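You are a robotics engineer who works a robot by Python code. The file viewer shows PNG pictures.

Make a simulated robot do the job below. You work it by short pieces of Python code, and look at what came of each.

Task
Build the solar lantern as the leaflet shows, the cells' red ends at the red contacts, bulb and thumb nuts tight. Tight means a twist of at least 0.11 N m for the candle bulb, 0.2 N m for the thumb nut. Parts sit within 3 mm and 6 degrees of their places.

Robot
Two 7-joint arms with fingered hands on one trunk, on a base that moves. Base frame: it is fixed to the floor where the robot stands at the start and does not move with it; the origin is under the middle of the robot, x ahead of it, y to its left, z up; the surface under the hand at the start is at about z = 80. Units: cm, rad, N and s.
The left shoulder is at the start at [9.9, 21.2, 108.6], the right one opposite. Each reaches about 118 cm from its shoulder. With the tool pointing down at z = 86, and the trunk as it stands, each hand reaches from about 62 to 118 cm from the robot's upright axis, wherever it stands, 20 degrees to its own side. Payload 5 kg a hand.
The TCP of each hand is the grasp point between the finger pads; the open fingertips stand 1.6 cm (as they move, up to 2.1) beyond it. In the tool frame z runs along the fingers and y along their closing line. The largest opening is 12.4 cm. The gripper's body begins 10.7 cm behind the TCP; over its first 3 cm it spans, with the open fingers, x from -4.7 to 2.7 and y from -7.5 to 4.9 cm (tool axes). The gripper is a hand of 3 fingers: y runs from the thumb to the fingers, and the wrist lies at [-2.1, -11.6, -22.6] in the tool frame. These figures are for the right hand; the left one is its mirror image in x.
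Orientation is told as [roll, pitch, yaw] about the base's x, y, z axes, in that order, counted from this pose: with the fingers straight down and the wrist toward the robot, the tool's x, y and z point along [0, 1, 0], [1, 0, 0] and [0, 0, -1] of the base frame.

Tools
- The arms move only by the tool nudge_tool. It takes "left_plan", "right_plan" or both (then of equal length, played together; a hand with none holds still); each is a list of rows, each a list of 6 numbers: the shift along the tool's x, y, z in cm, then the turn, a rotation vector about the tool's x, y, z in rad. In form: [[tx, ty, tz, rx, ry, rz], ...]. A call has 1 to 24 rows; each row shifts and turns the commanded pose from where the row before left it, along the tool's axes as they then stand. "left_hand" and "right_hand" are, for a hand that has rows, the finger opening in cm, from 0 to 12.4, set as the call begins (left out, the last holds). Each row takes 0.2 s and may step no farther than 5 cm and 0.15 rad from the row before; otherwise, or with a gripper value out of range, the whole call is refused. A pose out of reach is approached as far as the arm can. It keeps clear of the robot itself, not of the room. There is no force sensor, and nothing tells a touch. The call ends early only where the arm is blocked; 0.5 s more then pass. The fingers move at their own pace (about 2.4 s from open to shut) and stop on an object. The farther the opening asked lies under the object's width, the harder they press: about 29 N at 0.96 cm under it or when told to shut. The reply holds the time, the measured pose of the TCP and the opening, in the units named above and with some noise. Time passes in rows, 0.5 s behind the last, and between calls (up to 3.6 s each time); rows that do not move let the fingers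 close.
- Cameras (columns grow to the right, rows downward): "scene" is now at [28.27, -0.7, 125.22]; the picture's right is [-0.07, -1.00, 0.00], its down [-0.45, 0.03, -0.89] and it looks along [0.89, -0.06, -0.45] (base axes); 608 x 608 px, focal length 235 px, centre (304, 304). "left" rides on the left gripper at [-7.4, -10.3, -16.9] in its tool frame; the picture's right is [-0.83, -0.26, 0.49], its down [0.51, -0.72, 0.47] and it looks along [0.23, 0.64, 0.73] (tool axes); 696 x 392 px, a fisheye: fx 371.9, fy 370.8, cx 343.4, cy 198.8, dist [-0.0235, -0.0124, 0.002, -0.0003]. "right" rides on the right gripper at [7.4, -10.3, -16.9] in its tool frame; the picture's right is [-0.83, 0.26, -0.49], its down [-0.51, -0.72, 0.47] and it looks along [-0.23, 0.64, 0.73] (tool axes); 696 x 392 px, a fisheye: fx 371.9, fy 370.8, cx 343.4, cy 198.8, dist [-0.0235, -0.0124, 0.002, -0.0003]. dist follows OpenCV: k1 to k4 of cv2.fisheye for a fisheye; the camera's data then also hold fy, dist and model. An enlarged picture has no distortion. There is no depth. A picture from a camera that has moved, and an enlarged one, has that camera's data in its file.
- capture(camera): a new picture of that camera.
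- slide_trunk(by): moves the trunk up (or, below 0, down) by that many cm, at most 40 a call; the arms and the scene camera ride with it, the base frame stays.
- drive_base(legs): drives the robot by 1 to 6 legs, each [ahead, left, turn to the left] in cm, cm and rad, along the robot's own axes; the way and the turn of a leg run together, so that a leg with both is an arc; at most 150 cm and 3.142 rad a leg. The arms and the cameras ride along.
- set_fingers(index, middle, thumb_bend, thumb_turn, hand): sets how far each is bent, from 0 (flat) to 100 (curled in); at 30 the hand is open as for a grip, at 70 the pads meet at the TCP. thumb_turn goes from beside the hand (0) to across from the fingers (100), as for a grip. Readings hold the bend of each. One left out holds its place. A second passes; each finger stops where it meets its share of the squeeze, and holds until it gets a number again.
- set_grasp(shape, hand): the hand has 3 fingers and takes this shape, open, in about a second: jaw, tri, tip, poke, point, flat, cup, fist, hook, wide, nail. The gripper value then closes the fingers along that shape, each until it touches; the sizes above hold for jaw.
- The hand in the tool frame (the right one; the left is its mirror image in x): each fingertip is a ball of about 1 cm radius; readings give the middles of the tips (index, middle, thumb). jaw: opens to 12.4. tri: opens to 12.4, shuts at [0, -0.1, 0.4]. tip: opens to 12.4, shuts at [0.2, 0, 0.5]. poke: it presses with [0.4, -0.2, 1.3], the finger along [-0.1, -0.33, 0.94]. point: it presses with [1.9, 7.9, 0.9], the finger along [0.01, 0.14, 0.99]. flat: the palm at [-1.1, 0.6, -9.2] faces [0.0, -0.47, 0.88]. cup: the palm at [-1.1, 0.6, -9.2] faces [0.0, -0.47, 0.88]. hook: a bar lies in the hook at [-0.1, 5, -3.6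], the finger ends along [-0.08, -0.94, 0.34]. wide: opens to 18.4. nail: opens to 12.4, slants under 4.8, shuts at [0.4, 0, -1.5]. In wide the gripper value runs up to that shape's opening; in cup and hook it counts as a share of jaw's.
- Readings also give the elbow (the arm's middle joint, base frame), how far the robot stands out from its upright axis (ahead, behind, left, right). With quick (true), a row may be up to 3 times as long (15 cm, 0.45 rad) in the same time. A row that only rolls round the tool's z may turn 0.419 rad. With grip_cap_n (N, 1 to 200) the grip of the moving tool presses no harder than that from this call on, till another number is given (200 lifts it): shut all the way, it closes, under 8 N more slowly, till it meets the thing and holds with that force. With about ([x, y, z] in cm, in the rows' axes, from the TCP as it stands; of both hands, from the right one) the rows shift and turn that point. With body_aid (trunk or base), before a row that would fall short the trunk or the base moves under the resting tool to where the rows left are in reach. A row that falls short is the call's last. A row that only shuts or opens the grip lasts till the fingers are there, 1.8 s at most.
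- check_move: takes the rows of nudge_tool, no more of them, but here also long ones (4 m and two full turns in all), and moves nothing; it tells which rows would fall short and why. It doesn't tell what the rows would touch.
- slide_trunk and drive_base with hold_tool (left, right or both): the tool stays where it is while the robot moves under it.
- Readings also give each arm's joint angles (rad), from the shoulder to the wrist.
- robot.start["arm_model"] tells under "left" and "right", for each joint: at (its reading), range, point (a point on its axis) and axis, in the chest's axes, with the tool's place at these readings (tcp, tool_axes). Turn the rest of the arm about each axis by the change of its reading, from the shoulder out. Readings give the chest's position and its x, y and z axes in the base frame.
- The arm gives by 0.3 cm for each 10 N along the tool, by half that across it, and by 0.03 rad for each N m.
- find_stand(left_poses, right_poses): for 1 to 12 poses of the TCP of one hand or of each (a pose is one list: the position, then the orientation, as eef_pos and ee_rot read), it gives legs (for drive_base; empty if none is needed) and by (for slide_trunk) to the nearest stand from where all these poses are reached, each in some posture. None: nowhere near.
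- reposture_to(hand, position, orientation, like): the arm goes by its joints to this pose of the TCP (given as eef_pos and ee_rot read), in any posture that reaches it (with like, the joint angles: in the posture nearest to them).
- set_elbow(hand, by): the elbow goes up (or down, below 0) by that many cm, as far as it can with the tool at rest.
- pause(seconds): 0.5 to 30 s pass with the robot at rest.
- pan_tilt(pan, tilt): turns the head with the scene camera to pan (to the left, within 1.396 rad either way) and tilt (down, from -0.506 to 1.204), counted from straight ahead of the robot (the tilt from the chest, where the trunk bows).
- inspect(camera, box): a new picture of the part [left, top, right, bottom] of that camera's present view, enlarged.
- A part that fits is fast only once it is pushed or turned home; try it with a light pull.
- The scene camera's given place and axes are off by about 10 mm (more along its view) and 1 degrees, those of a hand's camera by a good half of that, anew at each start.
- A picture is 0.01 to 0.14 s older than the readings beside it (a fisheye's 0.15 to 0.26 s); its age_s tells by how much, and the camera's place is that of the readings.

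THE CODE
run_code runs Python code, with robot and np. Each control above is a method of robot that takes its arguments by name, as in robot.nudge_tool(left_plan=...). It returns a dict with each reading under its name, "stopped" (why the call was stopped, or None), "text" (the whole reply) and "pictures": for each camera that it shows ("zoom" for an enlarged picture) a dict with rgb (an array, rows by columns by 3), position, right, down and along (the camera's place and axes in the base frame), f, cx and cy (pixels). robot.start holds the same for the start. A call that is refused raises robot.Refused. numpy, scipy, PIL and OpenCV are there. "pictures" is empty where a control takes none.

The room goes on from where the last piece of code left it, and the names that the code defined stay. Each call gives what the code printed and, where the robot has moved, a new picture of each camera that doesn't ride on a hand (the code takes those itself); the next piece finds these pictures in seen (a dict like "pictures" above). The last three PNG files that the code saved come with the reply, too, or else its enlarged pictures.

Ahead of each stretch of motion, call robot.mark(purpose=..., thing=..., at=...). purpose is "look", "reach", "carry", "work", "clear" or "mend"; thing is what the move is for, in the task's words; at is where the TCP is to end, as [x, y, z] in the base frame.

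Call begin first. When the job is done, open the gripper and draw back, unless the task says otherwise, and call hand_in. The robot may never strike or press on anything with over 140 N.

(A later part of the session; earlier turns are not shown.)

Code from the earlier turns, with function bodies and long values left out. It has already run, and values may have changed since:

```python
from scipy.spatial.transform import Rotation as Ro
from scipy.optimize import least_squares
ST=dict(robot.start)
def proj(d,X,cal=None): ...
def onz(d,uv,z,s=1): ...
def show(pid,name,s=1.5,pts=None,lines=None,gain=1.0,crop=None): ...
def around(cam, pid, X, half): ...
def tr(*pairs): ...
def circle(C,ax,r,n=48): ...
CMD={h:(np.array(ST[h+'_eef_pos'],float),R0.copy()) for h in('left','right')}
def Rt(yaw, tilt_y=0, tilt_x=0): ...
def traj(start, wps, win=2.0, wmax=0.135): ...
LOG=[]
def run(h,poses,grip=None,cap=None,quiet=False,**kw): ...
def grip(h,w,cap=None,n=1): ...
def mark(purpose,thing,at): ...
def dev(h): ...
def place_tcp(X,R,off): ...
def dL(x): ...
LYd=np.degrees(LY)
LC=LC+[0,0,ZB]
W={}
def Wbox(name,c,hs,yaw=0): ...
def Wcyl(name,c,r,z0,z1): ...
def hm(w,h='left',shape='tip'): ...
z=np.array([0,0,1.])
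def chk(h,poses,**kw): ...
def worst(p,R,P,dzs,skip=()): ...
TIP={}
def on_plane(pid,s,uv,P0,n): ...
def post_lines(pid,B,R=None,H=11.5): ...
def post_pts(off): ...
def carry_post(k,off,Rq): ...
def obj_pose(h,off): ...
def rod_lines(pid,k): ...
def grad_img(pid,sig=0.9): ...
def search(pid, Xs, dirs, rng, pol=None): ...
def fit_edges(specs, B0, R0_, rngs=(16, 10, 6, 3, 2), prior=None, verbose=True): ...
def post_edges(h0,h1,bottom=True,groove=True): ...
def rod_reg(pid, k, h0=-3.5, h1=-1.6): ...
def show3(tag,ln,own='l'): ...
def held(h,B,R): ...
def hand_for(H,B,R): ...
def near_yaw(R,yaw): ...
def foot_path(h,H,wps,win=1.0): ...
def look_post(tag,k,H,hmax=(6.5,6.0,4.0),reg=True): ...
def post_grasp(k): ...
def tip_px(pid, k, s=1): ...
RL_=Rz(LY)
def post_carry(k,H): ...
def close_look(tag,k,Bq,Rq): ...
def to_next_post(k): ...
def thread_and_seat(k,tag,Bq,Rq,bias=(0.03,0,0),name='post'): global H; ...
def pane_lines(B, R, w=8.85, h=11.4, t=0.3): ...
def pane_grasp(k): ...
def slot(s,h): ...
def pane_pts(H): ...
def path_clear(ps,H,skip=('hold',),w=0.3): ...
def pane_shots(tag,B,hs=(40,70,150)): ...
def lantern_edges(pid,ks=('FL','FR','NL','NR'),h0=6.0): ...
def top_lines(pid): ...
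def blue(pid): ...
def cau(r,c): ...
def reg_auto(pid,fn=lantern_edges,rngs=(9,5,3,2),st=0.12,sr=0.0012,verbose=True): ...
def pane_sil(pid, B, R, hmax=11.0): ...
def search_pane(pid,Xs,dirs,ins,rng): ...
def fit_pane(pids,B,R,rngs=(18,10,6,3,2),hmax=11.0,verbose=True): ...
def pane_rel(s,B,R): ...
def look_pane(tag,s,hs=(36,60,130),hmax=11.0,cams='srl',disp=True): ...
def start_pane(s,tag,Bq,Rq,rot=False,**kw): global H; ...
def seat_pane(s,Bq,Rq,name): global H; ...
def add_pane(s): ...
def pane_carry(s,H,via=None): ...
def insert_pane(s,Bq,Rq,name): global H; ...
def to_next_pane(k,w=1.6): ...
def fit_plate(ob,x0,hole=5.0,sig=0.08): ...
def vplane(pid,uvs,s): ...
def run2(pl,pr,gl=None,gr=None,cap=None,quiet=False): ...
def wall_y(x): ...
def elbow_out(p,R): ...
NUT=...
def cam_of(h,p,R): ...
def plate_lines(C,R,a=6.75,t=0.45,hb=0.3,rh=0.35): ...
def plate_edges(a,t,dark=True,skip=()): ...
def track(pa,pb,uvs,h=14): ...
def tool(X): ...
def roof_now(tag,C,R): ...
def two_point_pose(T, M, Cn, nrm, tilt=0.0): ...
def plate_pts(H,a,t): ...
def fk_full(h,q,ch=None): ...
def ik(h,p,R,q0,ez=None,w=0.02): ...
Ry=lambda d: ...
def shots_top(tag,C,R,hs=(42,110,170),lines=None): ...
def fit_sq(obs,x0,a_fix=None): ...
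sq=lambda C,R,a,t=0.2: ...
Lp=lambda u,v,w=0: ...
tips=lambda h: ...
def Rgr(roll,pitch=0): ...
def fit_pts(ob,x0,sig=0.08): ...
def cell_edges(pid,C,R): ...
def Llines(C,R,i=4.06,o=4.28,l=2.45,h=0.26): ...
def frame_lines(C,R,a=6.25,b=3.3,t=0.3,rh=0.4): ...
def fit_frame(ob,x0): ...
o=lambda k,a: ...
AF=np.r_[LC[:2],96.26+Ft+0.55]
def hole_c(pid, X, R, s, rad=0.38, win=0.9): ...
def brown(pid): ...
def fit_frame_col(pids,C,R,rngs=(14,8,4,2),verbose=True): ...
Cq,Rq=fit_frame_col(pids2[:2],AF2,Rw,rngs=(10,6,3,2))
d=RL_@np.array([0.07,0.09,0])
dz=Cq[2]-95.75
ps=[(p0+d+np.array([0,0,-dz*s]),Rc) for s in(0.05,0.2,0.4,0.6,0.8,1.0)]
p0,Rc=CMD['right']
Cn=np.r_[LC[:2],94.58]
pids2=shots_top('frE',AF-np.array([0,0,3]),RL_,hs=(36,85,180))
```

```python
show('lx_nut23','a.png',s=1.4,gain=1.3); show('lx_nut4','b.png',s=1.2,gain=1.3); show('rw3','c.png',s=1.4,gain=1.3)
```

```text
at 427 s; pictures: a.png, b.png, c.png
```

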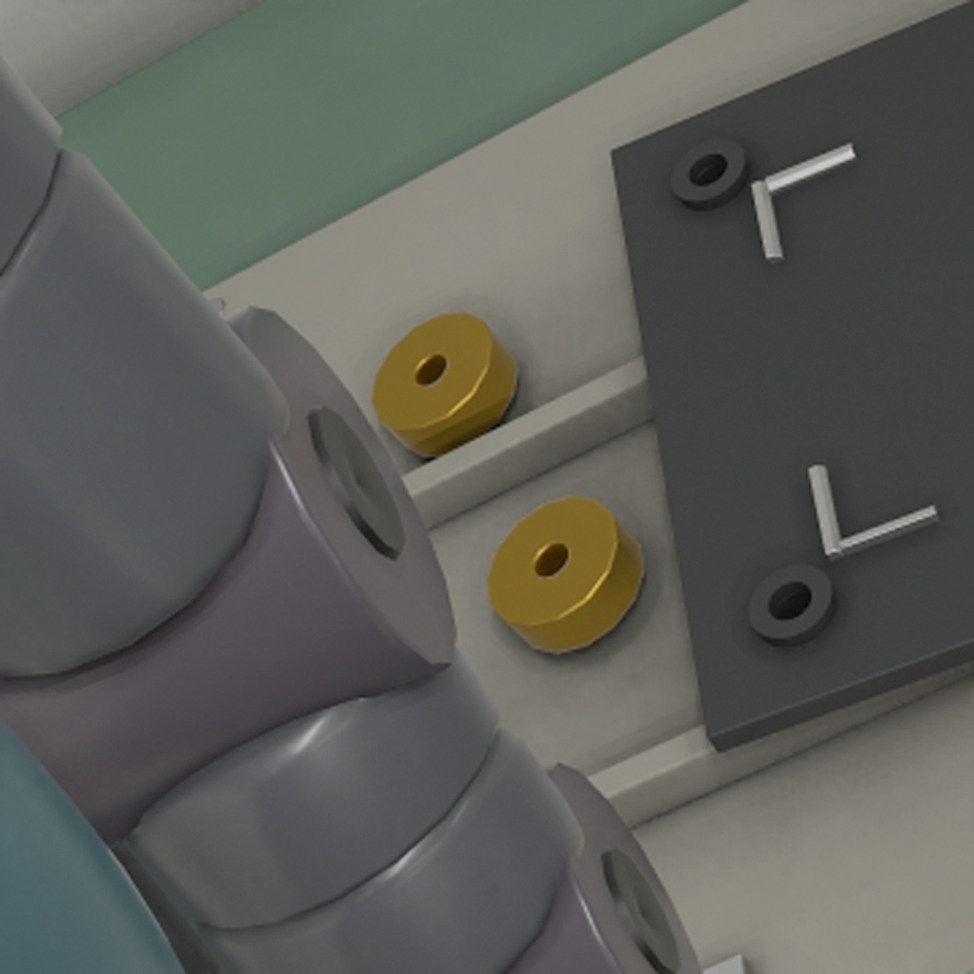

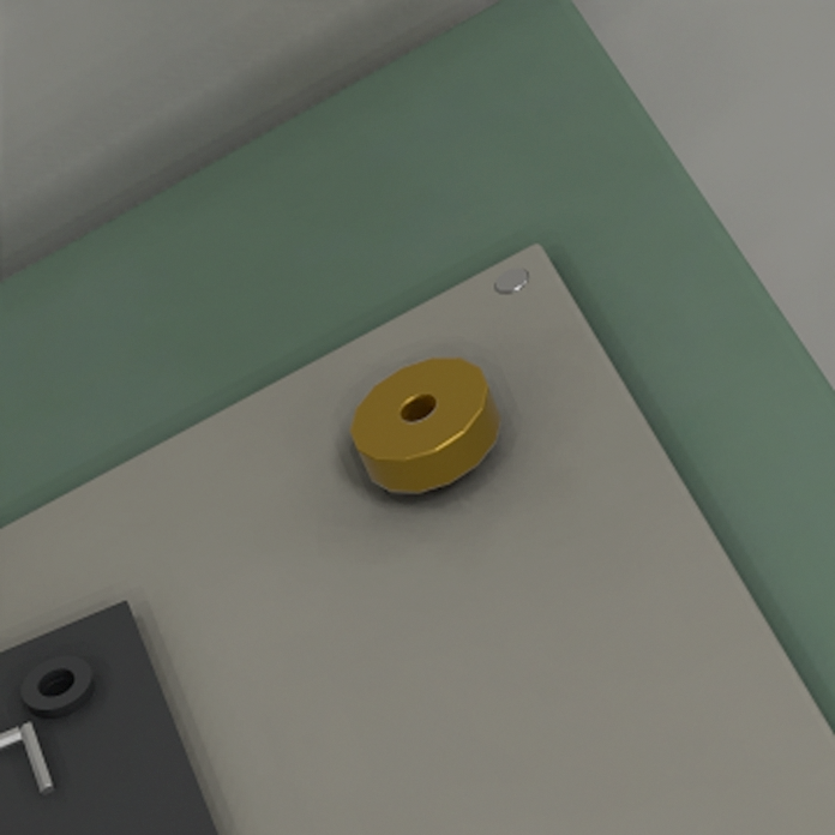

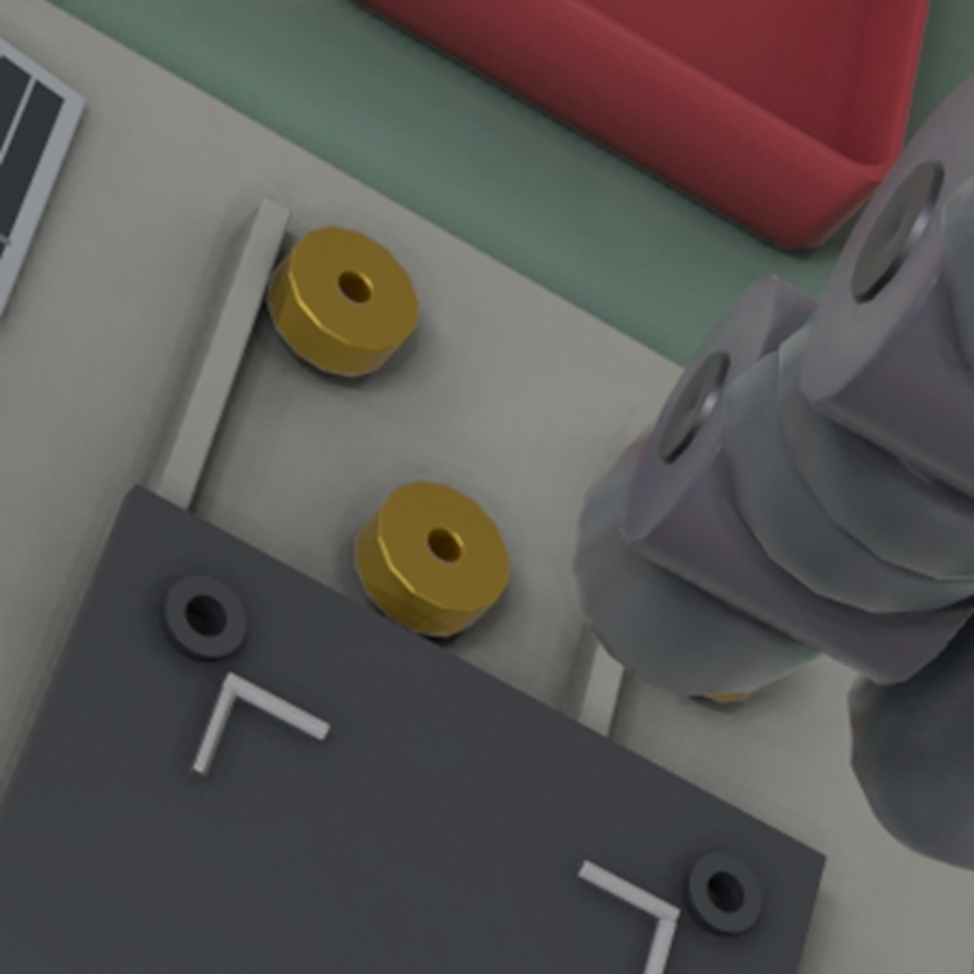

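```python
N={}
for k,ob_ in {'4':[('sn4',1.2,(384,318)),('ln4',1.2,(408,394)),('lx_nut4',1.2,(418,407))],'1':[('sn123',1.7,(147,392)),('rw3',1.4,(354,286))],
   '2':[('sn123',1.7,(517,538)),('rw3',1.4,(446,545)),('lx_nut23',1.4,(550,559))],'3':[('sn123',1.7,(831,440)),('lx_nut23',1.4,(430,369))]}.items():
    N[k],e=tr(*ob_); print(k,N[k],e,[np.round(onz(p,np.array(uv)/s,81.8)[:2],2) for p,s,uv in ob_])
def nut_lines(C,n=z,r=1.3,h=0.85,rb=0.7,H=1.35): return [circle(C,n,r,32),circle(C-h*n,n,r,32),circle(C,n,0.3,16),circle(C-H*n,n,rb,24)]
for p,s,uv,nm,sc in(('sn4',1.2,(384,318),'a',1.7),('ln4',1.2,(408,394),'b',1.5),('rw3',1.4,(446,545),'c',1.5)):
    C=onz(p,np.array(uv)/s,81.8); q=proj(p,C); cr=(int(q[0]-130),int(q[1]-110),int(q[0]+130),int(q[1]+150))
    show(p,nm+'.png',s=3.5,lines=nut_lines(C),gain=1.5,crop=cr)
```

```text
4 [ 74.948 -54.531  82.18 ] [0.104 0.196 0.179] [array([ 75.48, -55.16]), array([ 75.22, -55.17]), array([ 74.78, -54.97])]
1 [101.06  -42.124  82.001] [0.09 0.09] [array([101.54, -42.3 ]), array([101.16, -42.21])]
2 [ 96.628 -45.246  82.203] [0.14  0.143 0.124] [array([ 97.39, -45.56]), array([ 97.06, -45.51]), array([ 96.71, -45.54])]
3 [ 98.526 -50.324  82.499] [0.005 0.005] [array([ 99.7 , -51.11]), array([ 98.95, -51.09])]
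at 427 s; pictures: a.png, b.png, c.png
```

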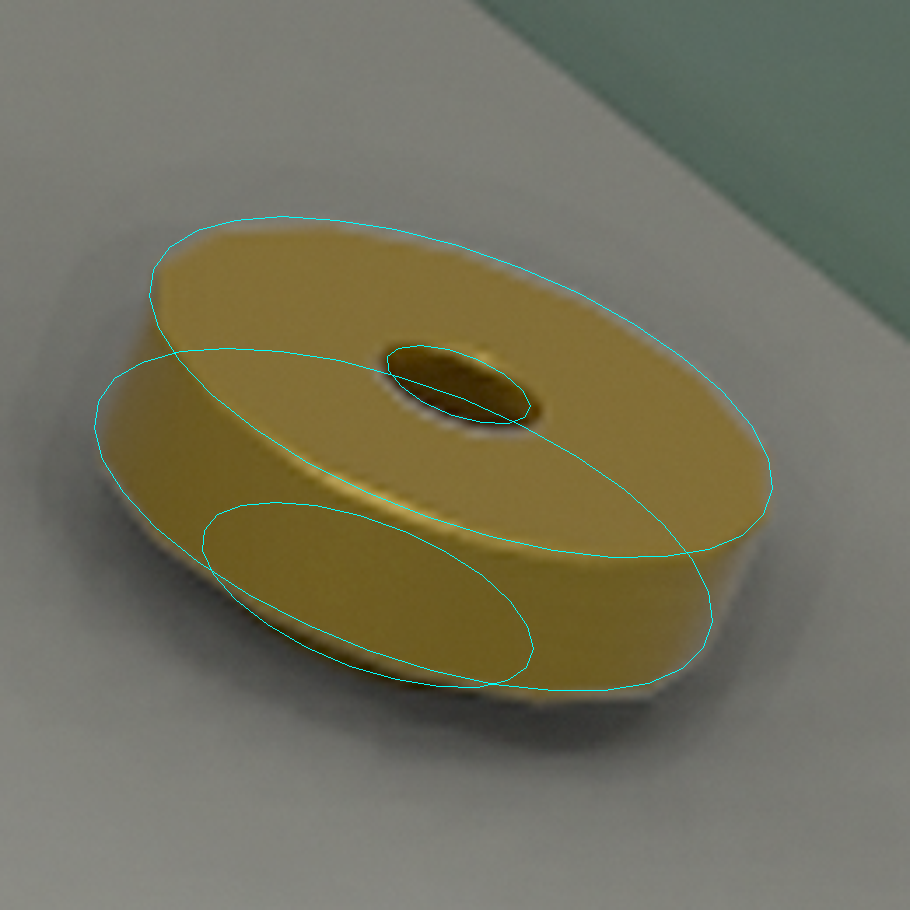

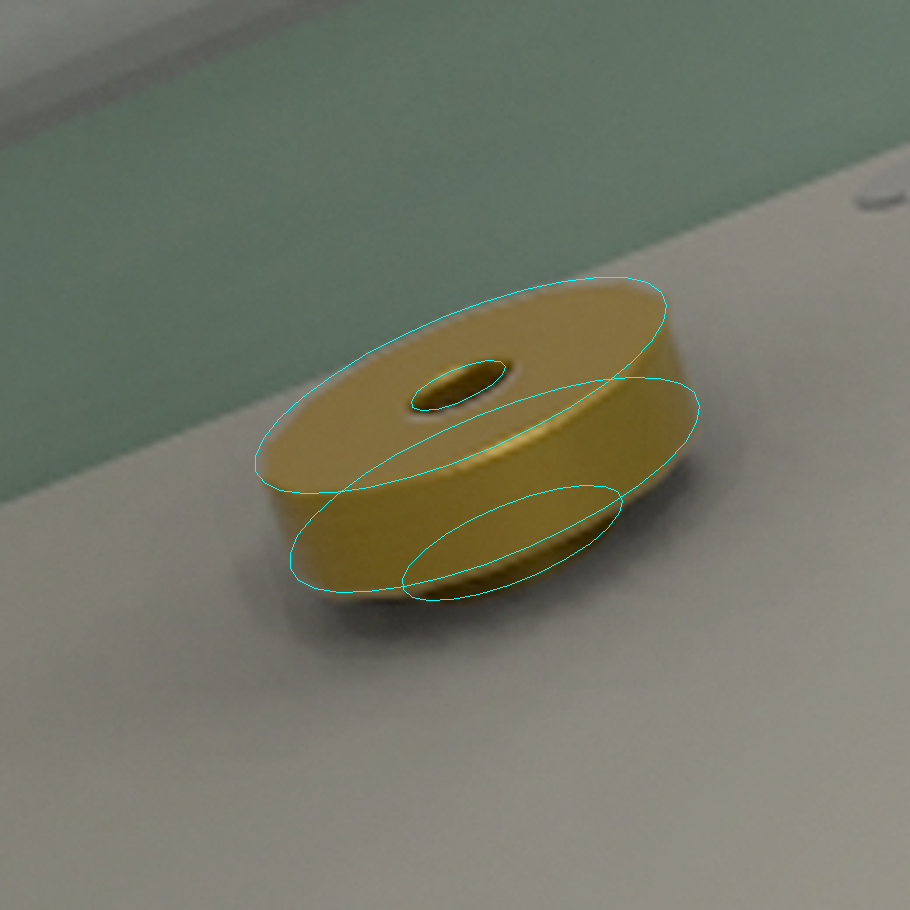

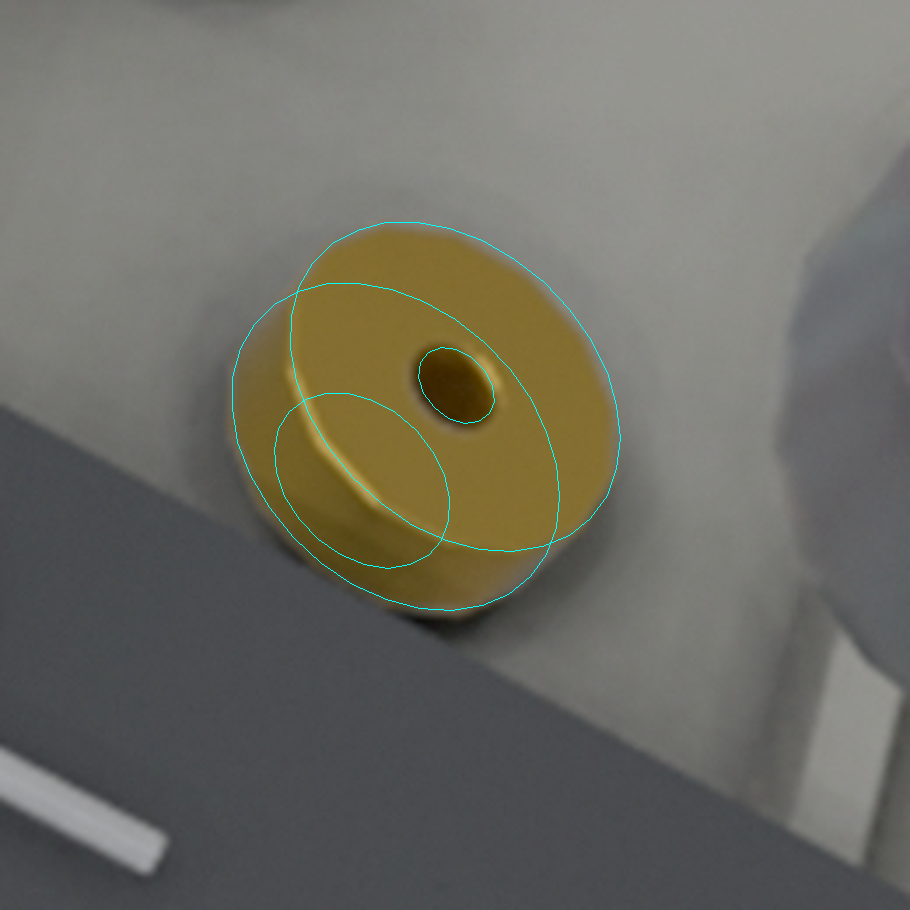

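```python
NR_,NH,NHD=1.28,1.4,0.9
print('railA far',[np.round(onz('rw3',np.array(uv)/1.4,81.45),2) for uv in((265,199),(291,212),(163,492),(190,507))])
print('railB',[np.round(onz('sn123',np.array(uv)/1.7,81.45),2) for uv in((524,352),(452,898),(490,893))])
print('railB lx',[np.round(onz('lx_nut23',np.array(uv)/1.4,81.45),2) for uv in((402,478),(642,356),(411,497),(646,376))])
for k in '1234': print(k,[ (p,np.round(onz(p,np.array(uv)/s,81.87)[:2],2)) for p,s,uv in {'4':[('sn4',1.2,(384,318)),('ln4',1.2,(408,394)),('lx_nut4',1.2,(418,407))],'1':[('sn123',1.7,(147,392)),('rw3',1.4,(354,286))],
   '2':[('sn123',1.7,(517,538)),('rw3',1.4,(446,545)),('lx_nut23',1.4,(550,559))],'3':[('sn123',1.7,(831,440)),('lx_nut23',1.4,(430,369))]}[k]])
NUT={'1':np.array([101.15,-42.2,81.87]),'2':np.array([97.0,-45.48,81.87]),'3':np.array([99.2,-51.0,81.87]),'4':np.array([75.15,-55.05,81.87])}
for k,C in NUT.items():
    print(k,[(y,elbow_out(C+[0,0,0.2],Rt(y))[1:]) for y in(-90,-60,-40,-20,4,30,60,90,120)])
```

```text
railA far [array([102.16, -40.17,  81.45]), array([102.23, -40.7 ,  81.45]), array([ 95.05, -40.71,  81.45]), array([ 95.07, -41.23,  81.45])]
railB [array([102.96, -48.46,  81.45]), array([ 89.64, -41.03,  81.45]), array([ 89.72, -41.54,  81.45])]
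railB lx [array([ 99.83, -49.16,  81.45]), array([ 94.82, -49.52,  81.45]), array([ 99.66, -48.62,  81.45]), array([ 94.78, -49.02,  81.45])]
1 [('sn123', array([101.42, -42.23])), ('rw3', array([101.09, -42.2 ]))]
2 [('sn123', array([ 97.28, -45.49])), ('rw3', array([ 97.  , -45.49])), ('lx_nut23', array([ 96.67, -45.48]))]
3 [('sn123', array([ 99.58, -51.03])), ('lx_nut23', array([ 98.91, -51.01]))]
4 [('sn4', array([ 75.4 , -55.08])), ('ln4', array([ 75.2 , -55.01])), ('lx_nut4', array([ 74.78, -54.88]))]
1 [(-90, (np.float64(25.2), np.float64(31.3))), (-60, (np.float64(16.5), np.float64(29.1))), (-40, (np.float64(12.9), np.float64(26.1))), (-20, (np.float64(10.7), np.float64(22.3))), (4, (np.float64(9.9), np.float64(17.4))), (30, (np.float64(12.0), np.float64(12.5))), (60, (np.float64(23.9), np.float64(8.7))), (90, (np.float64(23.5), np.float64(7.8))), (120, (np.float64(24.8), np.float64(10.0)))]
2 [(-90, (np.float64(17.8), np.float64(28.3))), (-60, (np.float64(11.5), np.float64(26.1))), (-40, (np.float64(8.6), np.float64(23.1))), (-20, (np.float64(6.8), np.float64(19.3))), (4, (np.float64(6.1), np.float64(14.4))), (30, (np.float64(7.6), np.float64(9.5))), (60, (np.float64(14.3), np.float64(5.7))), (90, (np.float64(21.9), np.float64(4.8))), (120, (np.float64(23.2), np.float64(7.0)))]
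3 [(-90, (np.float64(19.8), np.float64(22.6))), (-60, (np.float64(12.2), np.float64(20.4))), (-40, (np.float64(9.2), np.float64(17.4))), (-20, (np.float64(7.5), np.float64(13.7))), (4, (np.float64(7.3), np.float64(8.8))), (30, (np.float64(10.2), np.float64(3.9))), (60, (np.float64(19.4), np.float64(0.1))), (90, (np.float64(19.1), np.float64(-0.9))), (120, (np.float64(20.3), np.float64(1.4)))]
4 [(-90, (np.float64(0.3), np.float64(20.2))), (-60, (np.float64(-2.0), np.float64(18.0))), (-40, (np.float64(-3.0), np.float64(15.0))), (-20, (np.float64(-3.6), np.float64(11.3))), (4, (np.float64(-3.8), np.float64(6.3))), (30, (np.float64(-3.5), np.float64(1.5))), (60, (np.float64(-2.3), np.float64(-2.4))), (90, (np.float64(0.2), np.float64(-3.3))), (120, (np.float64(3.5), np.float64(-1.0)))]
at 427 s; pictures: none, as the robot has not moved
```

```python
print({j:robot.start['arm_model']['right'][j] for j in robot.start['arm_model']['right']} if isinstance(robot.start['arm_model']['right'],dict) else robot.start['arm_model']['right'])
def swivel(p,R,E):
    Sh=np.array([9.9,-21.2,108.6]); Wr=p+R@np.array([-2.1,-11.6,-22.6]); ax=(Wr-Sh)/np.linalg.norm(Wr-Sh); e=E-Sh; e=e-ax*(e@ax); h=np.cross(ax,z); h/=np.linalg.norm(h); up=np.cross(h,ax)
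    return np.degrees(np.arctan2(e@up,e@h))
last=None
for h,c,s in LOG:
    if h=='right' and (last is None or np.linalg.norm(c[0]-last)>2.5):
        last=c[0]; E=np.array(s['right_elbow']); print(np.round(c[0],1),np.round(np.degrees(s['right_ee_rot']),0),'sw',round(swivel(c[0],c[1],E)),'E',E,'q',s['right_joint angles'],'out',s['stands out'][3],'wall',round(E[1]-wall_y(E[0]),1))
```

```text
{'at': [0.5709, 2.08096, 0.29566, 2.0347, 1.74044, -0.99047, 0.66776], 'range': [[-1.15192, 2.96706], [-0.40143, 2.56563], [-2.56563, 2.56563], [0.03491, 2.51327], [-2.86234, 2.86234], [-2.00713, 2.00713], [-3.00197, 3.00197]], 'point': [[2.0, -12.8, 0.0], [2.0, -21.17, 0.0], [-1.79, -33.7, 5.9], [-8.23, -62.41, 22.28], [2.1, -57.67, 31.41], [23.57, -42.12, 45.52], [28.83, -42.12, 43.93]], 'axis': [[0.0, -1.0, 0.0], [-0.8414, 0.0, -0.5404], [-0.2639, -0.8727, 0.4109], [-0.6963, 0.4671, 0.5449], [0.715, 0.5178, 0.4698], [0.1793, -0.7853, 0.5926], [0.9571, 0.0, -0.2896]], 'slides': [False, False, False, False, False, False, False], 'tcp': [46.22, -39.98, 34.15], 'tool_axes': [[0.0001, 1.0, 0.0002], [0.8073, -0.0002, 0.5901], [0.5901, 0.0001, -0.8073]]}
[ 79.3 -37.4 102.7] [ 0. -0. 34.] sw 20 E [ 28.94 -60.47 127.76] q [-0.044, 2.131, 0.689, 1.651, 2.129, -0.84, -0.225] out 69.7 wall 12.7
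[ 88.  -47.1  87.2] [-6. -0. 94.] sw 17 E [ 44.81 -53.63 113.71] q [-0.73, 2.325, 1.126, 0.834, 2.532, -1.452, -1.787] out 68.5 wall 18.5
[ 88.  -47.1  81.7] [-7.  0. 94.] sw 19 E [ 44.94 -53.96 111.35] q [-0.799, 2.321, 1.131, 0.84, 2.536, -1.389, -1.829] out 68.5 wall 18.1
[ 84.9 -47.3  81.6] [-1. -1. 94.] sw 20 E [ 44.05 -55.01 111.79] q [-0.789, 2.292, 1.117, 0.885, 2.539, -1.443, -1.772] out 69.1 wall 17.1
[ 86.9 -46.7  84.1] [-3. -2. 99.] sw 19 E [ 46.51 -52.46 111.72] q [-0.801, 2.367, 1.147, 0.747, 2.557, -1.559, -1.874] out 68.5 wall 19.5
[83.  -9.1 97.5] [ 4. -5. 21.] sw 30 E [ 42.77 -48.41 130.61] q [-0.286, 2.477, 0.901, 1.792, 1.557, -0.637, 0.827] out 58.0 wall 23.8
[83.  -9.1 94.3] [ 4. -4. 21.] sw 25 E [ 43.63 -49.85 126.53] q [-0.408, 2.433, 1.005, 1.803, 1.435, -0.689, 0.866] out 59.4 wall 22.3
[ 91.  -30.3  93.5] [9. 0. 5.] sw 20 E [ 40.42 -55.89 121.95] q [-0.471, 2.274, 0.998, 1.504, 1.672, -0.761, 0.6] out 65.0 wall 16.5
[ 98.4 -32.6  82.4] [9. 0. 5.] sw 24 E [ 46.37 -51.61 115.73] q [-0.698, 2.389, 1.028, 1.218, 1.78, -0.628, 0.405] out 60.7 wall 20.4
[ 98.4 -32.6  85.4] [ 9. -0.  5.] sw 23 E [ 45.94 -51.96 117.11] q [-0.661, 2.386, 1.035, 1.222, 1.794, -0.668, 0.398] out 60.8 wall 20.0
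[ 98.4 -32.1  82. ] [ 4. -0.  4.] sw 27 E [ 47.04 -50.67 117.16] q [-0.658, 2.426, 0.951, 1.25, 1.667, -0.618, 0.532] out 59.6 wall 21.3
[ 98.4 -32.1  85. ] [ 4. -0.  4.] sw 26 E [ 46.39 -50.84 118.78] q [-0.621, 2.417, 0.962, 1.257, 1.689, -0.656, 0.513] out 59.9 wall 21.1
[82.3 -9.8 96.8] [-0.  1. 11.] sw 22 E [ 44.95 -48.45 126.96] q [-0.419, 2.471, 1.096, 1.787, 1.412, -0.967, 0.998] out 57.6 wall 23.6
[ 87.3 -30.2  87.7] [0. 0. 3.] sw 20 E [ 39.93 -56.82 120.48] q [-0.494, 2.246, 0.977, 1.67, 1.342, -0.824, 0.852] out 66.1 wall 15.6
[ 87.2 -30.2  82.1] [-0. -0.  3.] sw 22 E [ 40.93 -56.62 118.2 ] q [-0.564, 2.251, 0.96, 1.67, 1.25, -0.766, 0.923] out 66.0 wall 15.7
[ 87.2 -30.2  85. ] [0. 0. 3.] sw 21 E [ 40.14 -56.73 119.37] q [-0.522, 2.248, 0.965, 1.676, 1.299, -0.794, 0.888] out 66.1 wall 15.7
[86.9 -9.4 97.3] [ 1.  0. 13.] sw 22 E [ 46.41 -46.51 126.34] q [-0.456, 2.519, 1.112, 1.649, 1.471, -0.918, 0.876] out 55.9 wall 25.5
at 427 s; pictures: none, as the robot has not moved
```

```python
def ik_sw(h,p,R,q0,sw):
    def f(q):
        a,b,pts=fk_full(h,q); return np.r_[a-p,30*Ro.from_matrix(b@R.T).as_rotvec(),0.005*(q-q0),0.3*(swivel(p,R,pts[3])-sw)]
    s=least_squares(f,q0); return s.x,fk_full(h,s.x)[2][3],np.linalg.norm(s.fun[:6])
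qn=np.array(ST['right_joint angles']); print(fk_full('right',qn)[2][3],ST['right_elbow'])
for yaw in(-90,-70,-50,-30,-10,10):
  for sw in(20,35,50):
    p=NUT['4']+[0,0,0.2]; R=Rt(yaw); q0=np.array([-0.5,2.0,0.96,1.9,1.0,-0.7,1.0+max(0,-yaw)/60])
    q,E,e=ik_sw('right',p,R,q0,sw); print(yaw,sw,np.round(q,2),'E',np.round(E,1),'margin',round(E[1]-wall_y(E[0])-9.5,1),round(e,2))
```

```text
[ 46.813 -46.656 125.744] [46.61, -46.54, 125.66]
-90 20 [-0.52  2.09  0.91  1.67  1.2  -1.62  2.17] E [ 34.5 -61.4 117.3] margin 1.8 0.0
-90 35 [-0.3   2.23  0.54  1.67  1.37 -1.42  2.22] E [ 36.2 -58.  124.6] margin 5.2 0.0
-90 50 [-0.19  2.4   0.27  1.67  1.53 -1.22  2.25] E [ 38.5 -52.9 130.7] margin 10.2 0.0
-70 20 [-0.43  2.02  0.82  1.77  1.09 -1.43  1.91] E [ 31.1 -63.3 117.8] margin 0.2 0.0
-70 35 [-0.2   2.17  0.44  1.77  1.23 -1.23  1.99] E [ 33.  -59.7 125.5] margin 3.6 0.0
-70 50 [-0.11  2.36  0.19  1.77  1.36 -1.03  2.06] E [ 35.6 -54.5 131.9] margin 8.8 0.0
-50 20 [-0.32  1.95  0.7   1.82  1.03 -1.2   1.62] E [ 27.5 -64.8 118.1] margin -1.1 0.0
-50 35 [-0.1   2.12  0.33  1.82  1.14 -1.01  1.73] E [ 29.8 -61.3 126. ] margin 2.3 0.0
-50 50 [-0.03  2.32  0.1   1.82  1.22 -0.81  1.83] E [ 32.7 -56.1 132.5] margin 7.3 0.0
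-30 20 [-0.2   1.9   0.57  1.82  1.07 -0.95  1.27] E [ 24.5 -65.9 118.1] margin -2.0 0.0
-30 35 [-0.01  2.08  0.23  1.82  1.13 -0.76  1.4 ] E [ 27.  -62.6 126. ] margin 1.2 0.0
-30 50 [ 0.04  2.28  0.02  1.82  1.18 -0.57  1.54] E [ 30.3 -57.5 132.6] margin 6.1 0.0
-10 20 [-0.12  1.86  0.49  1.78  1.26 -0.73  0.8 ] E [ 22.7 -66.5 117.9] margin -2.4 0.0
-10 35 [ 0.05  2.05  0.16  1.78  1.33 -0.53  0.9 ] E [ 25.3 -63.4 125.6] margin 0.5 0.0
-10 50 [ 0.07  2.25 -0.03  1.78  1.39 -0.32  1.  ] E [ 28.8 -58.6 132.1] margin 5.0 0.0
10 20 [-0.13  1.85  0.49  1.69  1.66 -0.62  0.14] E [ 22.4 -66.7 117.4] margin -2.6 0.0
10 35 [ 0.04  2.03  0.15  1.69  1.89 -0.42  0.06] E [ 25.  -63.8 124.8] margin 0.1 0.0
10 50 [ 0.05  2.22 -0.05  1.69  2.37 -0.25 -0.27] E [ 28.5 -59.4 131. ] margin 4.3 0.0
at 427 s; pictures: none, as the robot has not moved
```

```python
W.pop('frame'); Wbox('roof',[LC[0],LC[1],94.08],[6.76,6.76,0.58],np.radians(LYd))
Wbox('railA',[95.9,-40.9,80.95],[6.35,0.28,0.5],np.radians(4.1)); Wbox('railB',[96.3,-49.15,80.95],[6.35,0.28,0.5],np.radians(4.1))
for k,C in NUT.items(): Wcyl('nut'+k,C,NR_,80.47,81.87)
JN=np.array([-0.33,0.13,0.45])
Rg=Rt(-10); Xg=NUT['2']-[0,0,0.27]; pg=place_tcp(Xg,Rg,JN); print(pg,worst(pg,Rg,hm(3.6,'right','jaw'),[0,0.5,1,2]))
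p0,Rc=CMD['right']
wps=[(p0+[0,0,3.8],Rc,2.0),(np.array([90,-25,99.0]),None,4.3),(pg+[-0.8,1.5,8],Rg,4.3),(pg+[0,0,4.0],Rg,2.5)]
wps[1]=(wps[1][0],Rt(3),4.3)
ps=traj(CMD['right'],wps,2.0); print(len(ps)); r=chk('right',ps+[(pg,Rg)])
P_=hm(4,'right','jaw'); print([(worst(p,R,P_,[0])[0][1]) for p,R in ps],min(elbow_out(p,R)[1] for p,R in ps+[(pg,Rg)]))
if 'every row' in r['text']:
    mark('reach','thumb nut',pg)
    r=run('right',ps+[ps[-1]],grip=3.6); dev('right'); print(ST['right_elbow'],ST['right_joint angles'],ST['stands out'])
    around('right','rn2',NUT['2']+[1.5,0,0],90); around('scene','sn2',NUT['2']+[2,0,1],20)
    ln=sum([nut_lines(C,h=0.9,H=1.4,r=NR_) for C in NUT.values()],[])
    show('rn2','a.png',s=1.5,lines=ln,gain=1.3); show('sn2','b.png',s=1.7,lines=ln,gain=1.3)
```

```text
[ 96.929 -45.132  82.05 ] [('mid', (0.51, 'railB')), ('ttip', (0.62, 'nut2')), ('itip', (0.65, 'nut2'))]
15
every row is in reach
right fingertips at the last pose, as now bent (base frame): [[100.1, -44.9, 81.6], [99.7, -47.3, 81.6], [93.8, -44.6, 81.7]]
[(-0.04, 'roof'), (1.38, 'roof'), (2.78, 'roof'), (2.64, 'rodFR'), (3.22, 'roof'), (5.43, 'roof'), (8.49, 'roof'), (7.84, 'leaflet'), (7.0, 'leaflet'), (7.85, 'leaflet'), (9.03, 'nut1'), (6.94, 'nut2'), (5.0, 'nut2'), (3.51, 'nut1'), (3.06, 'nut1')] 6.0
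right t 430.2 pos [ 96.85 -45.15  86.13] err [-0.079 -0.018  0.08 ] rot err(deg) [ 0.     0.    -0.141] w 3.52 stopped None
  dev right [ 96.943 -45.036  86.113] off [0.013 0.096 0.063] [ 0.147 -0.042 -0.044]
[42.85, -54.99, 117.65] [-0.616, 2.3, 1.002, 1.239, 1.489, -0.792, 0.677] [104.4, 29.7, 68.9, 63.9]
at 430 s; pictures: scene, a.png, b.png
```

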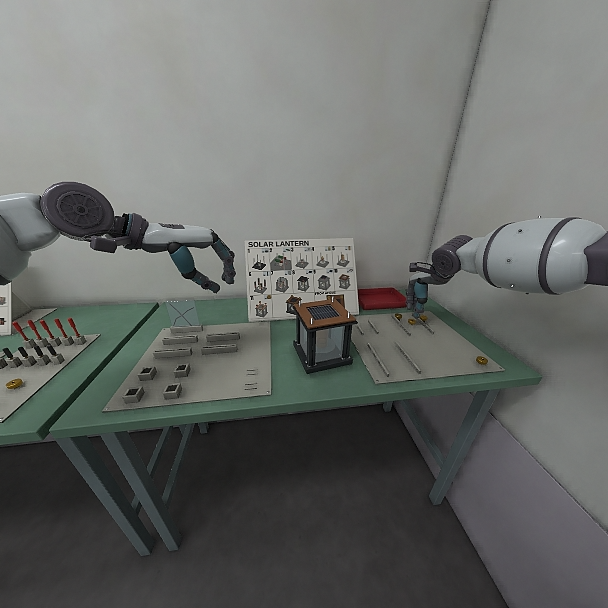

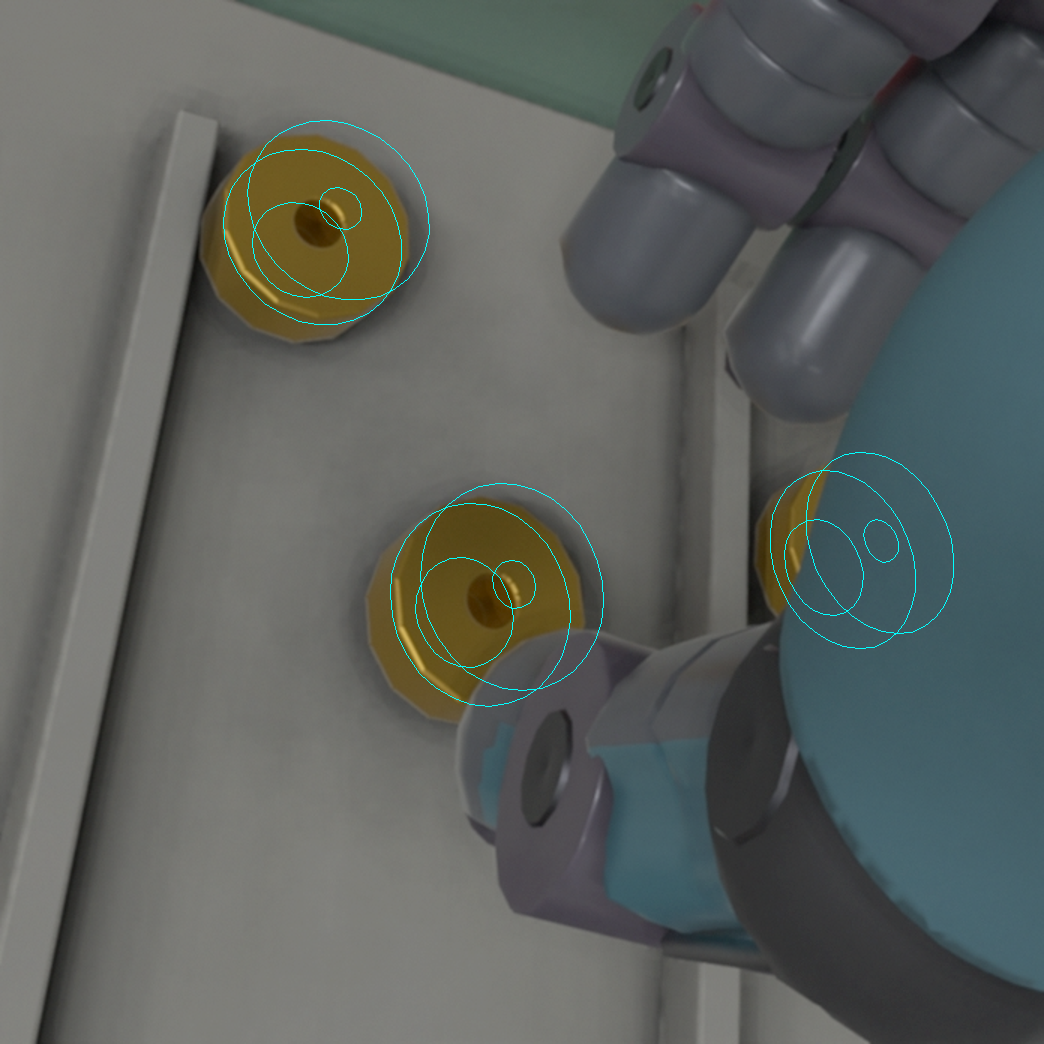

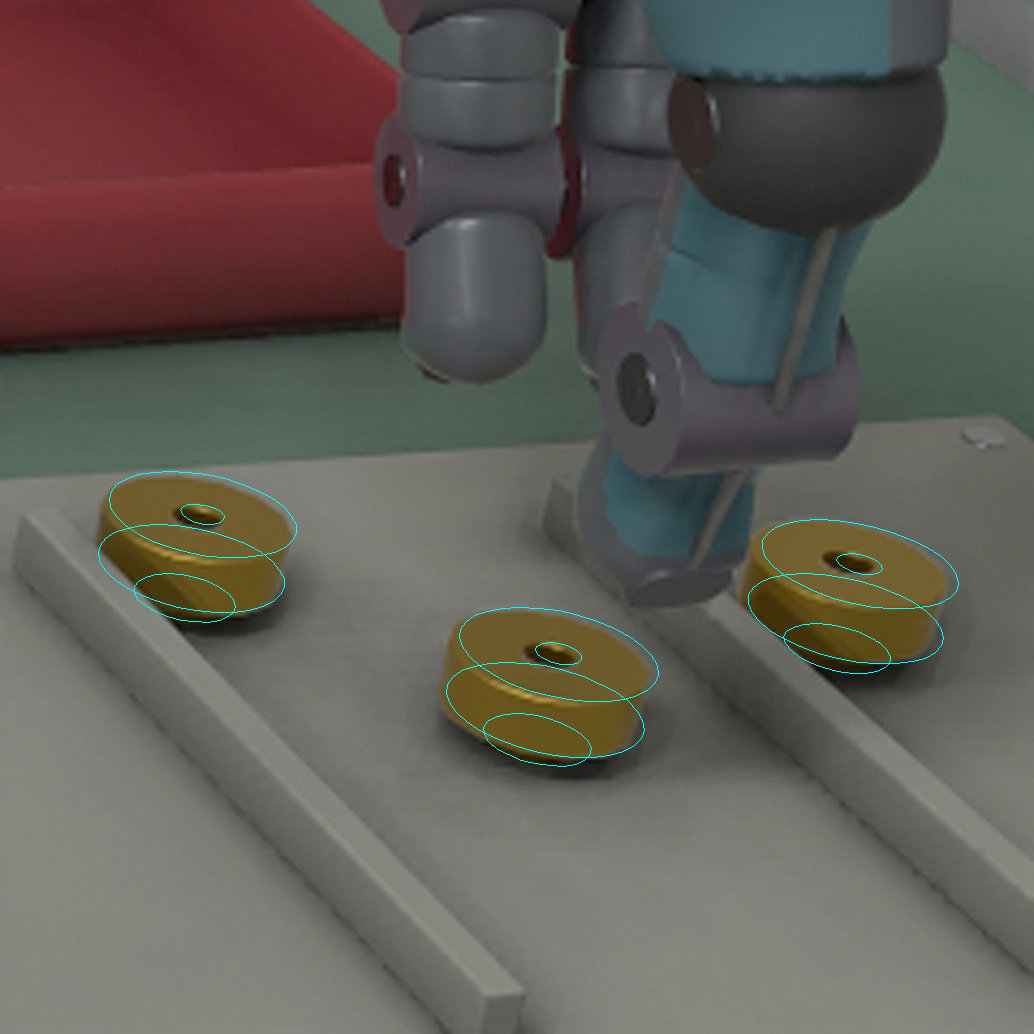

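```python
for k,uv in(('1',(319,223)),('2',(493,600))):
    X=onz('rn2',np.array(uv)/1.5,81.87); X2=onz('sn2',np.array({'1':(196,515),'2':(550,654)}[k])/1.7,81.87); print(k,X,X2,tr(('rn2',1.5,uv),('sn2',1.7,{'1':(196,515),'2':(550,654)}[k])))
print('3',onz('sn2',np.array((850,562))/1.7,81.87))
print('railA',[np.round(onz('rn2',np.array(uv)/1.5,81.45),2) for uv in((184,110),(218,120),(40,1000))],'railB',[np.round(onz('rn2',np.array(uv)/1.5,81.45),2) for uv in((712,560),(748,560),(700,1000),(738,1000))])
```

```text
1 [100.838 -41.949  81.87 ] [101.147 -42.095  81.87 ] (array([100.698, -41.865,  82.126]), array([0.013, 0.013]))
2 [ 96.732 -45.221  81.87 ] [ 97.014 -45.359  81.87 ] (array([ 96.646, -45.125,  82.096]), array([0.004, 0.004]))
3 [ 99.276 -50.888  81.87 ]
railA [array([101.96, -39.93,  81.45]), array([102.  , -40.4 ,  81.45]), array([ 91.53, -41.12,  81.45])] railB [array([ 98.32, -48.52,  81.45]), array([ 98.49, -49.09,  81.45]), array([ 92.96, -48.89,  81.45]), array([ 93.06, -49.42,  81.45])]
at 430 s; pictures: none, as the robot has not moved
```

```python
NUT['1']=np.array([100.75,-41.9,82.03]); NUT['2']=np.array([96.68,-45.16,82.03]); NUT['3']=np.array([98.95,-50.69,82.03])
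Wbox('railA',[95.65,-40.62,81.05],[6.35,0.28,0.5],np.radians(4.1)); Wbox('railB',[96.0,-48.93,81.05],[6.35,0.28,0.5],np.radians(4.1))
for k,C in NUT.items(): Wcyl('nut'+k,C,NR_,80.5,82.03)
Xg=NUT['2']-[0,0,0.33]; pg=place_tcp(Xg,Rg,JN)-np.array([0.03,0.04,0]); print(pg,worst(pg,Rg,hm(3.6,'right','jaw'),[0,0.5,1,2]))
mark('reach','thumb nut',pg)
ps=[(pg+np.array([0,0,h]),Rg) for h in(3.0,1.8,0.8,0.2,0)]
r=run('right',ps); dev('right'); print(tips('right'))
around('right','rn2b',NUT['2'],60); show('rn2b','a.png',s=1.4,pts=tips('right'),lines=nut_lines(NUT['2'],h=0.9,H=1.45,r=NR_),gain=1.4)
around('scene','sn2b',NUT['2']+[0,0,0.5],14); show('sn2b','b.png',s=1.5,pts=tips('right'),gain=1.4)
```

```text
[ 96.579 -44.852  82.15 ] [('mid', (0.58, 'railB')), ('itip', (0.61, 'nut2')), ('idist', (0.61, 'nut1'))]
right t 431.6 pos [ 96.77 -44.85  82.18] err [0.191 0.002 0.03 ] rot err(deg) [-0.02  -0.113 -0.141] w 3.52 stopped None
  dev right [ 96.74  -44.859  82.205] off [ 0.16  -0.007  0.055] [ 0.057 -0.089 -0.087]
{'i': array([ 99.406, -44.599,  81.61 ]), 'm': array([ 99.099, -46.972,  81.67 ]), 't': array([ 93.692, -44.353,  81.74 ])}
at 432 s; pictures: scene, a.png, b.png
```

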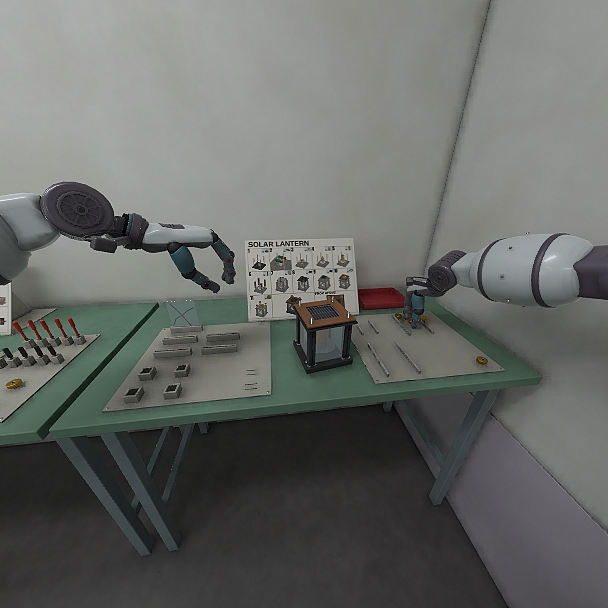

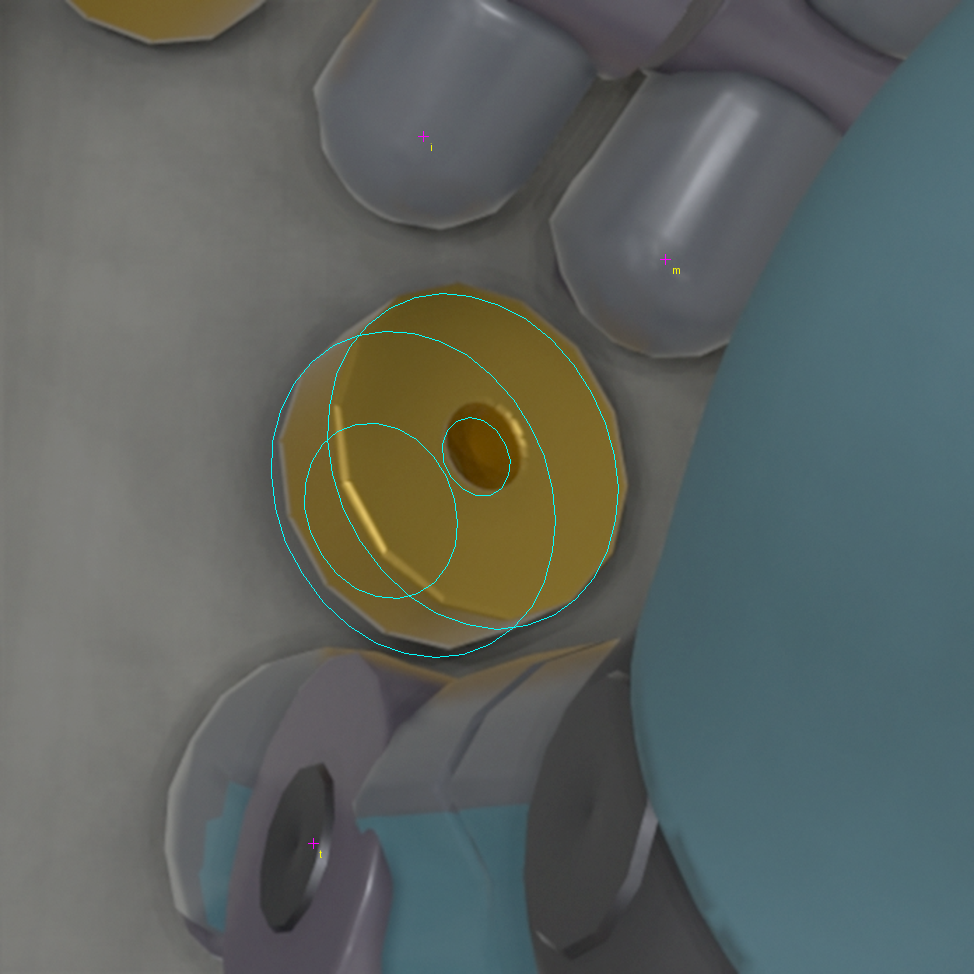

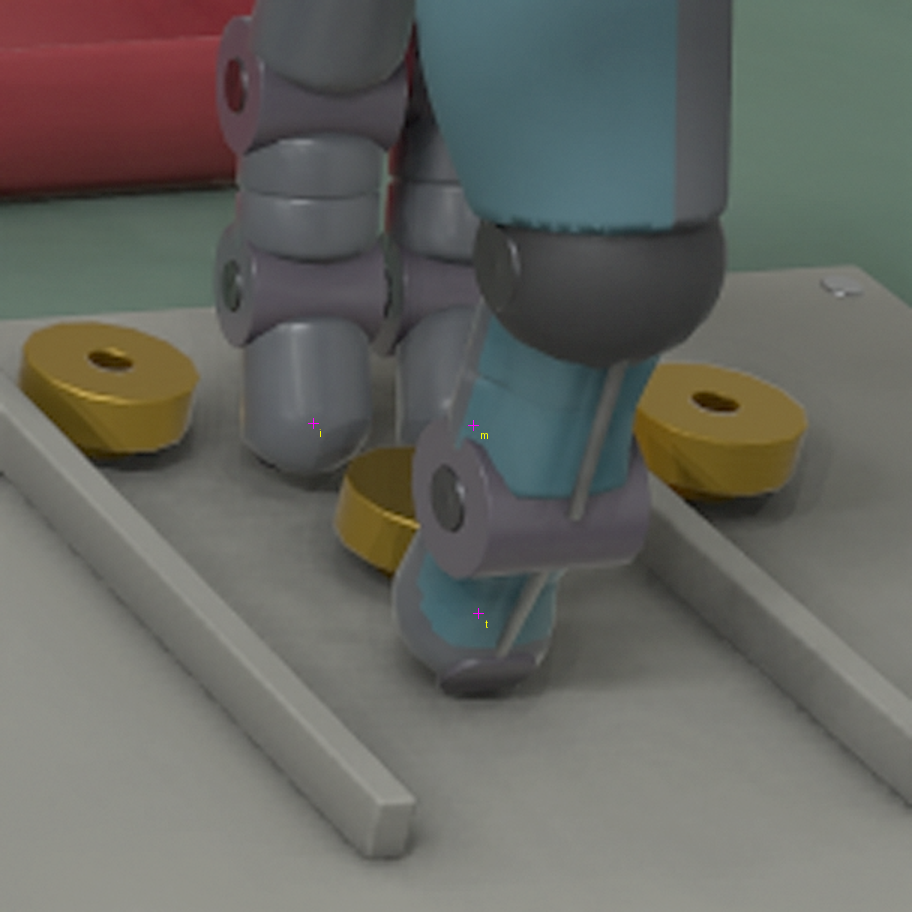

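```python
r=grip('right',0.8,15,3); dev('right')
p1,Rc=CMD['right']
print(TIP)
for k in TIP:
    X=TIP[k]+[0,0,1.1]
    seq=[(p1+[0,0,17],Rc),(place_tcp(X+[0,0,2],Rt(40),JN),Rt(40))]+[(place_tcp(X,Rt(y),JN),Rt(y)) for y in(60,70,80,90,100,80,60,40,20,0,-10,-20,-30,-40,-50)]
    print(k); chk('right',seq)
```

```text
right t 432.9 pos [ 96.76 -44.85  82.13] err [ 0.181  0.002 -0.02 ] rot err(deg) [ 0.     0.    -0.141] w 1.97 stopped None
  tips [[0.83, 1.69, 0.46], [-1.61, 1.88, 0.45], [0.03, -1.82, 0.32]] bend [66.0, 65.0, 64.0, 100.0]
  dev right [ 96.724 -44.861  82.153] off [ 0.145 -0.009  0.003] [ 0.049 -0.069 -0.085]
{'NL': array([76.009, -6.796, 96.26 ]), 'NR': array([ 78.383, -16.51 ,  96.26 ]), 'FL': array([85.723, -4.422, 96.26 ]), 'FR': array([ 88.097, -14.136,  96.26 ])}
NL
right hand would fall short: row 16, 17 (row 16: joint 2 at its end (1 is at the shoulder); short by 0.1 cm and 0.175 rad; another posture of the arm reaches the last pose; with body_aid the robot looks for a place from which the rows are in reach)
right fingertips at the last pose, as now bent (base frame): [[78.1, -7.3, 97.4], [76.3, -9.0, 97.4], [75.1, -5.2, 97.5]]
NR
every row is in reach
right fingertips at the last pose, as now bent (base frame): [[80.5, -17.0, 97.4], [78.7, -18.8, 97.4], [77.5, -14.9, 97.5]]
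FL
right hand would fall short: row 6, 7, 8, 13, 14, 15, 16, 17 (row 6: joint 2 at its end (1 is at the shoulder); short by 0.1 cm and 0.192 rad; another posture of the arm reaches the last pose; with body_aid the robot looks for a place from which the rows are in reach)
right fingertips at the last pose, as now bent (base frame): [[87.8, -4.9, 97.4], [86.0, -6.7, 97.4], [84.9, -2.8, 97.6]]
FR
right hand would fall short: row 7, 16, 17 (row 7: joint 2 at its end (1 is at the shoulder); short by 0.1 cm and 0.07 rad; another posture of the arm reaches the last pose; with body_aid the robot looks for a place from which the rows are in reach)
right fingertips at the last pose, as now bent (base frame): [[90.2, -14.6, 97.4], [88.4, -16.4, 97.4], [87.2, -12.5, 97.5]]
at 433 s; pictures: scene
```

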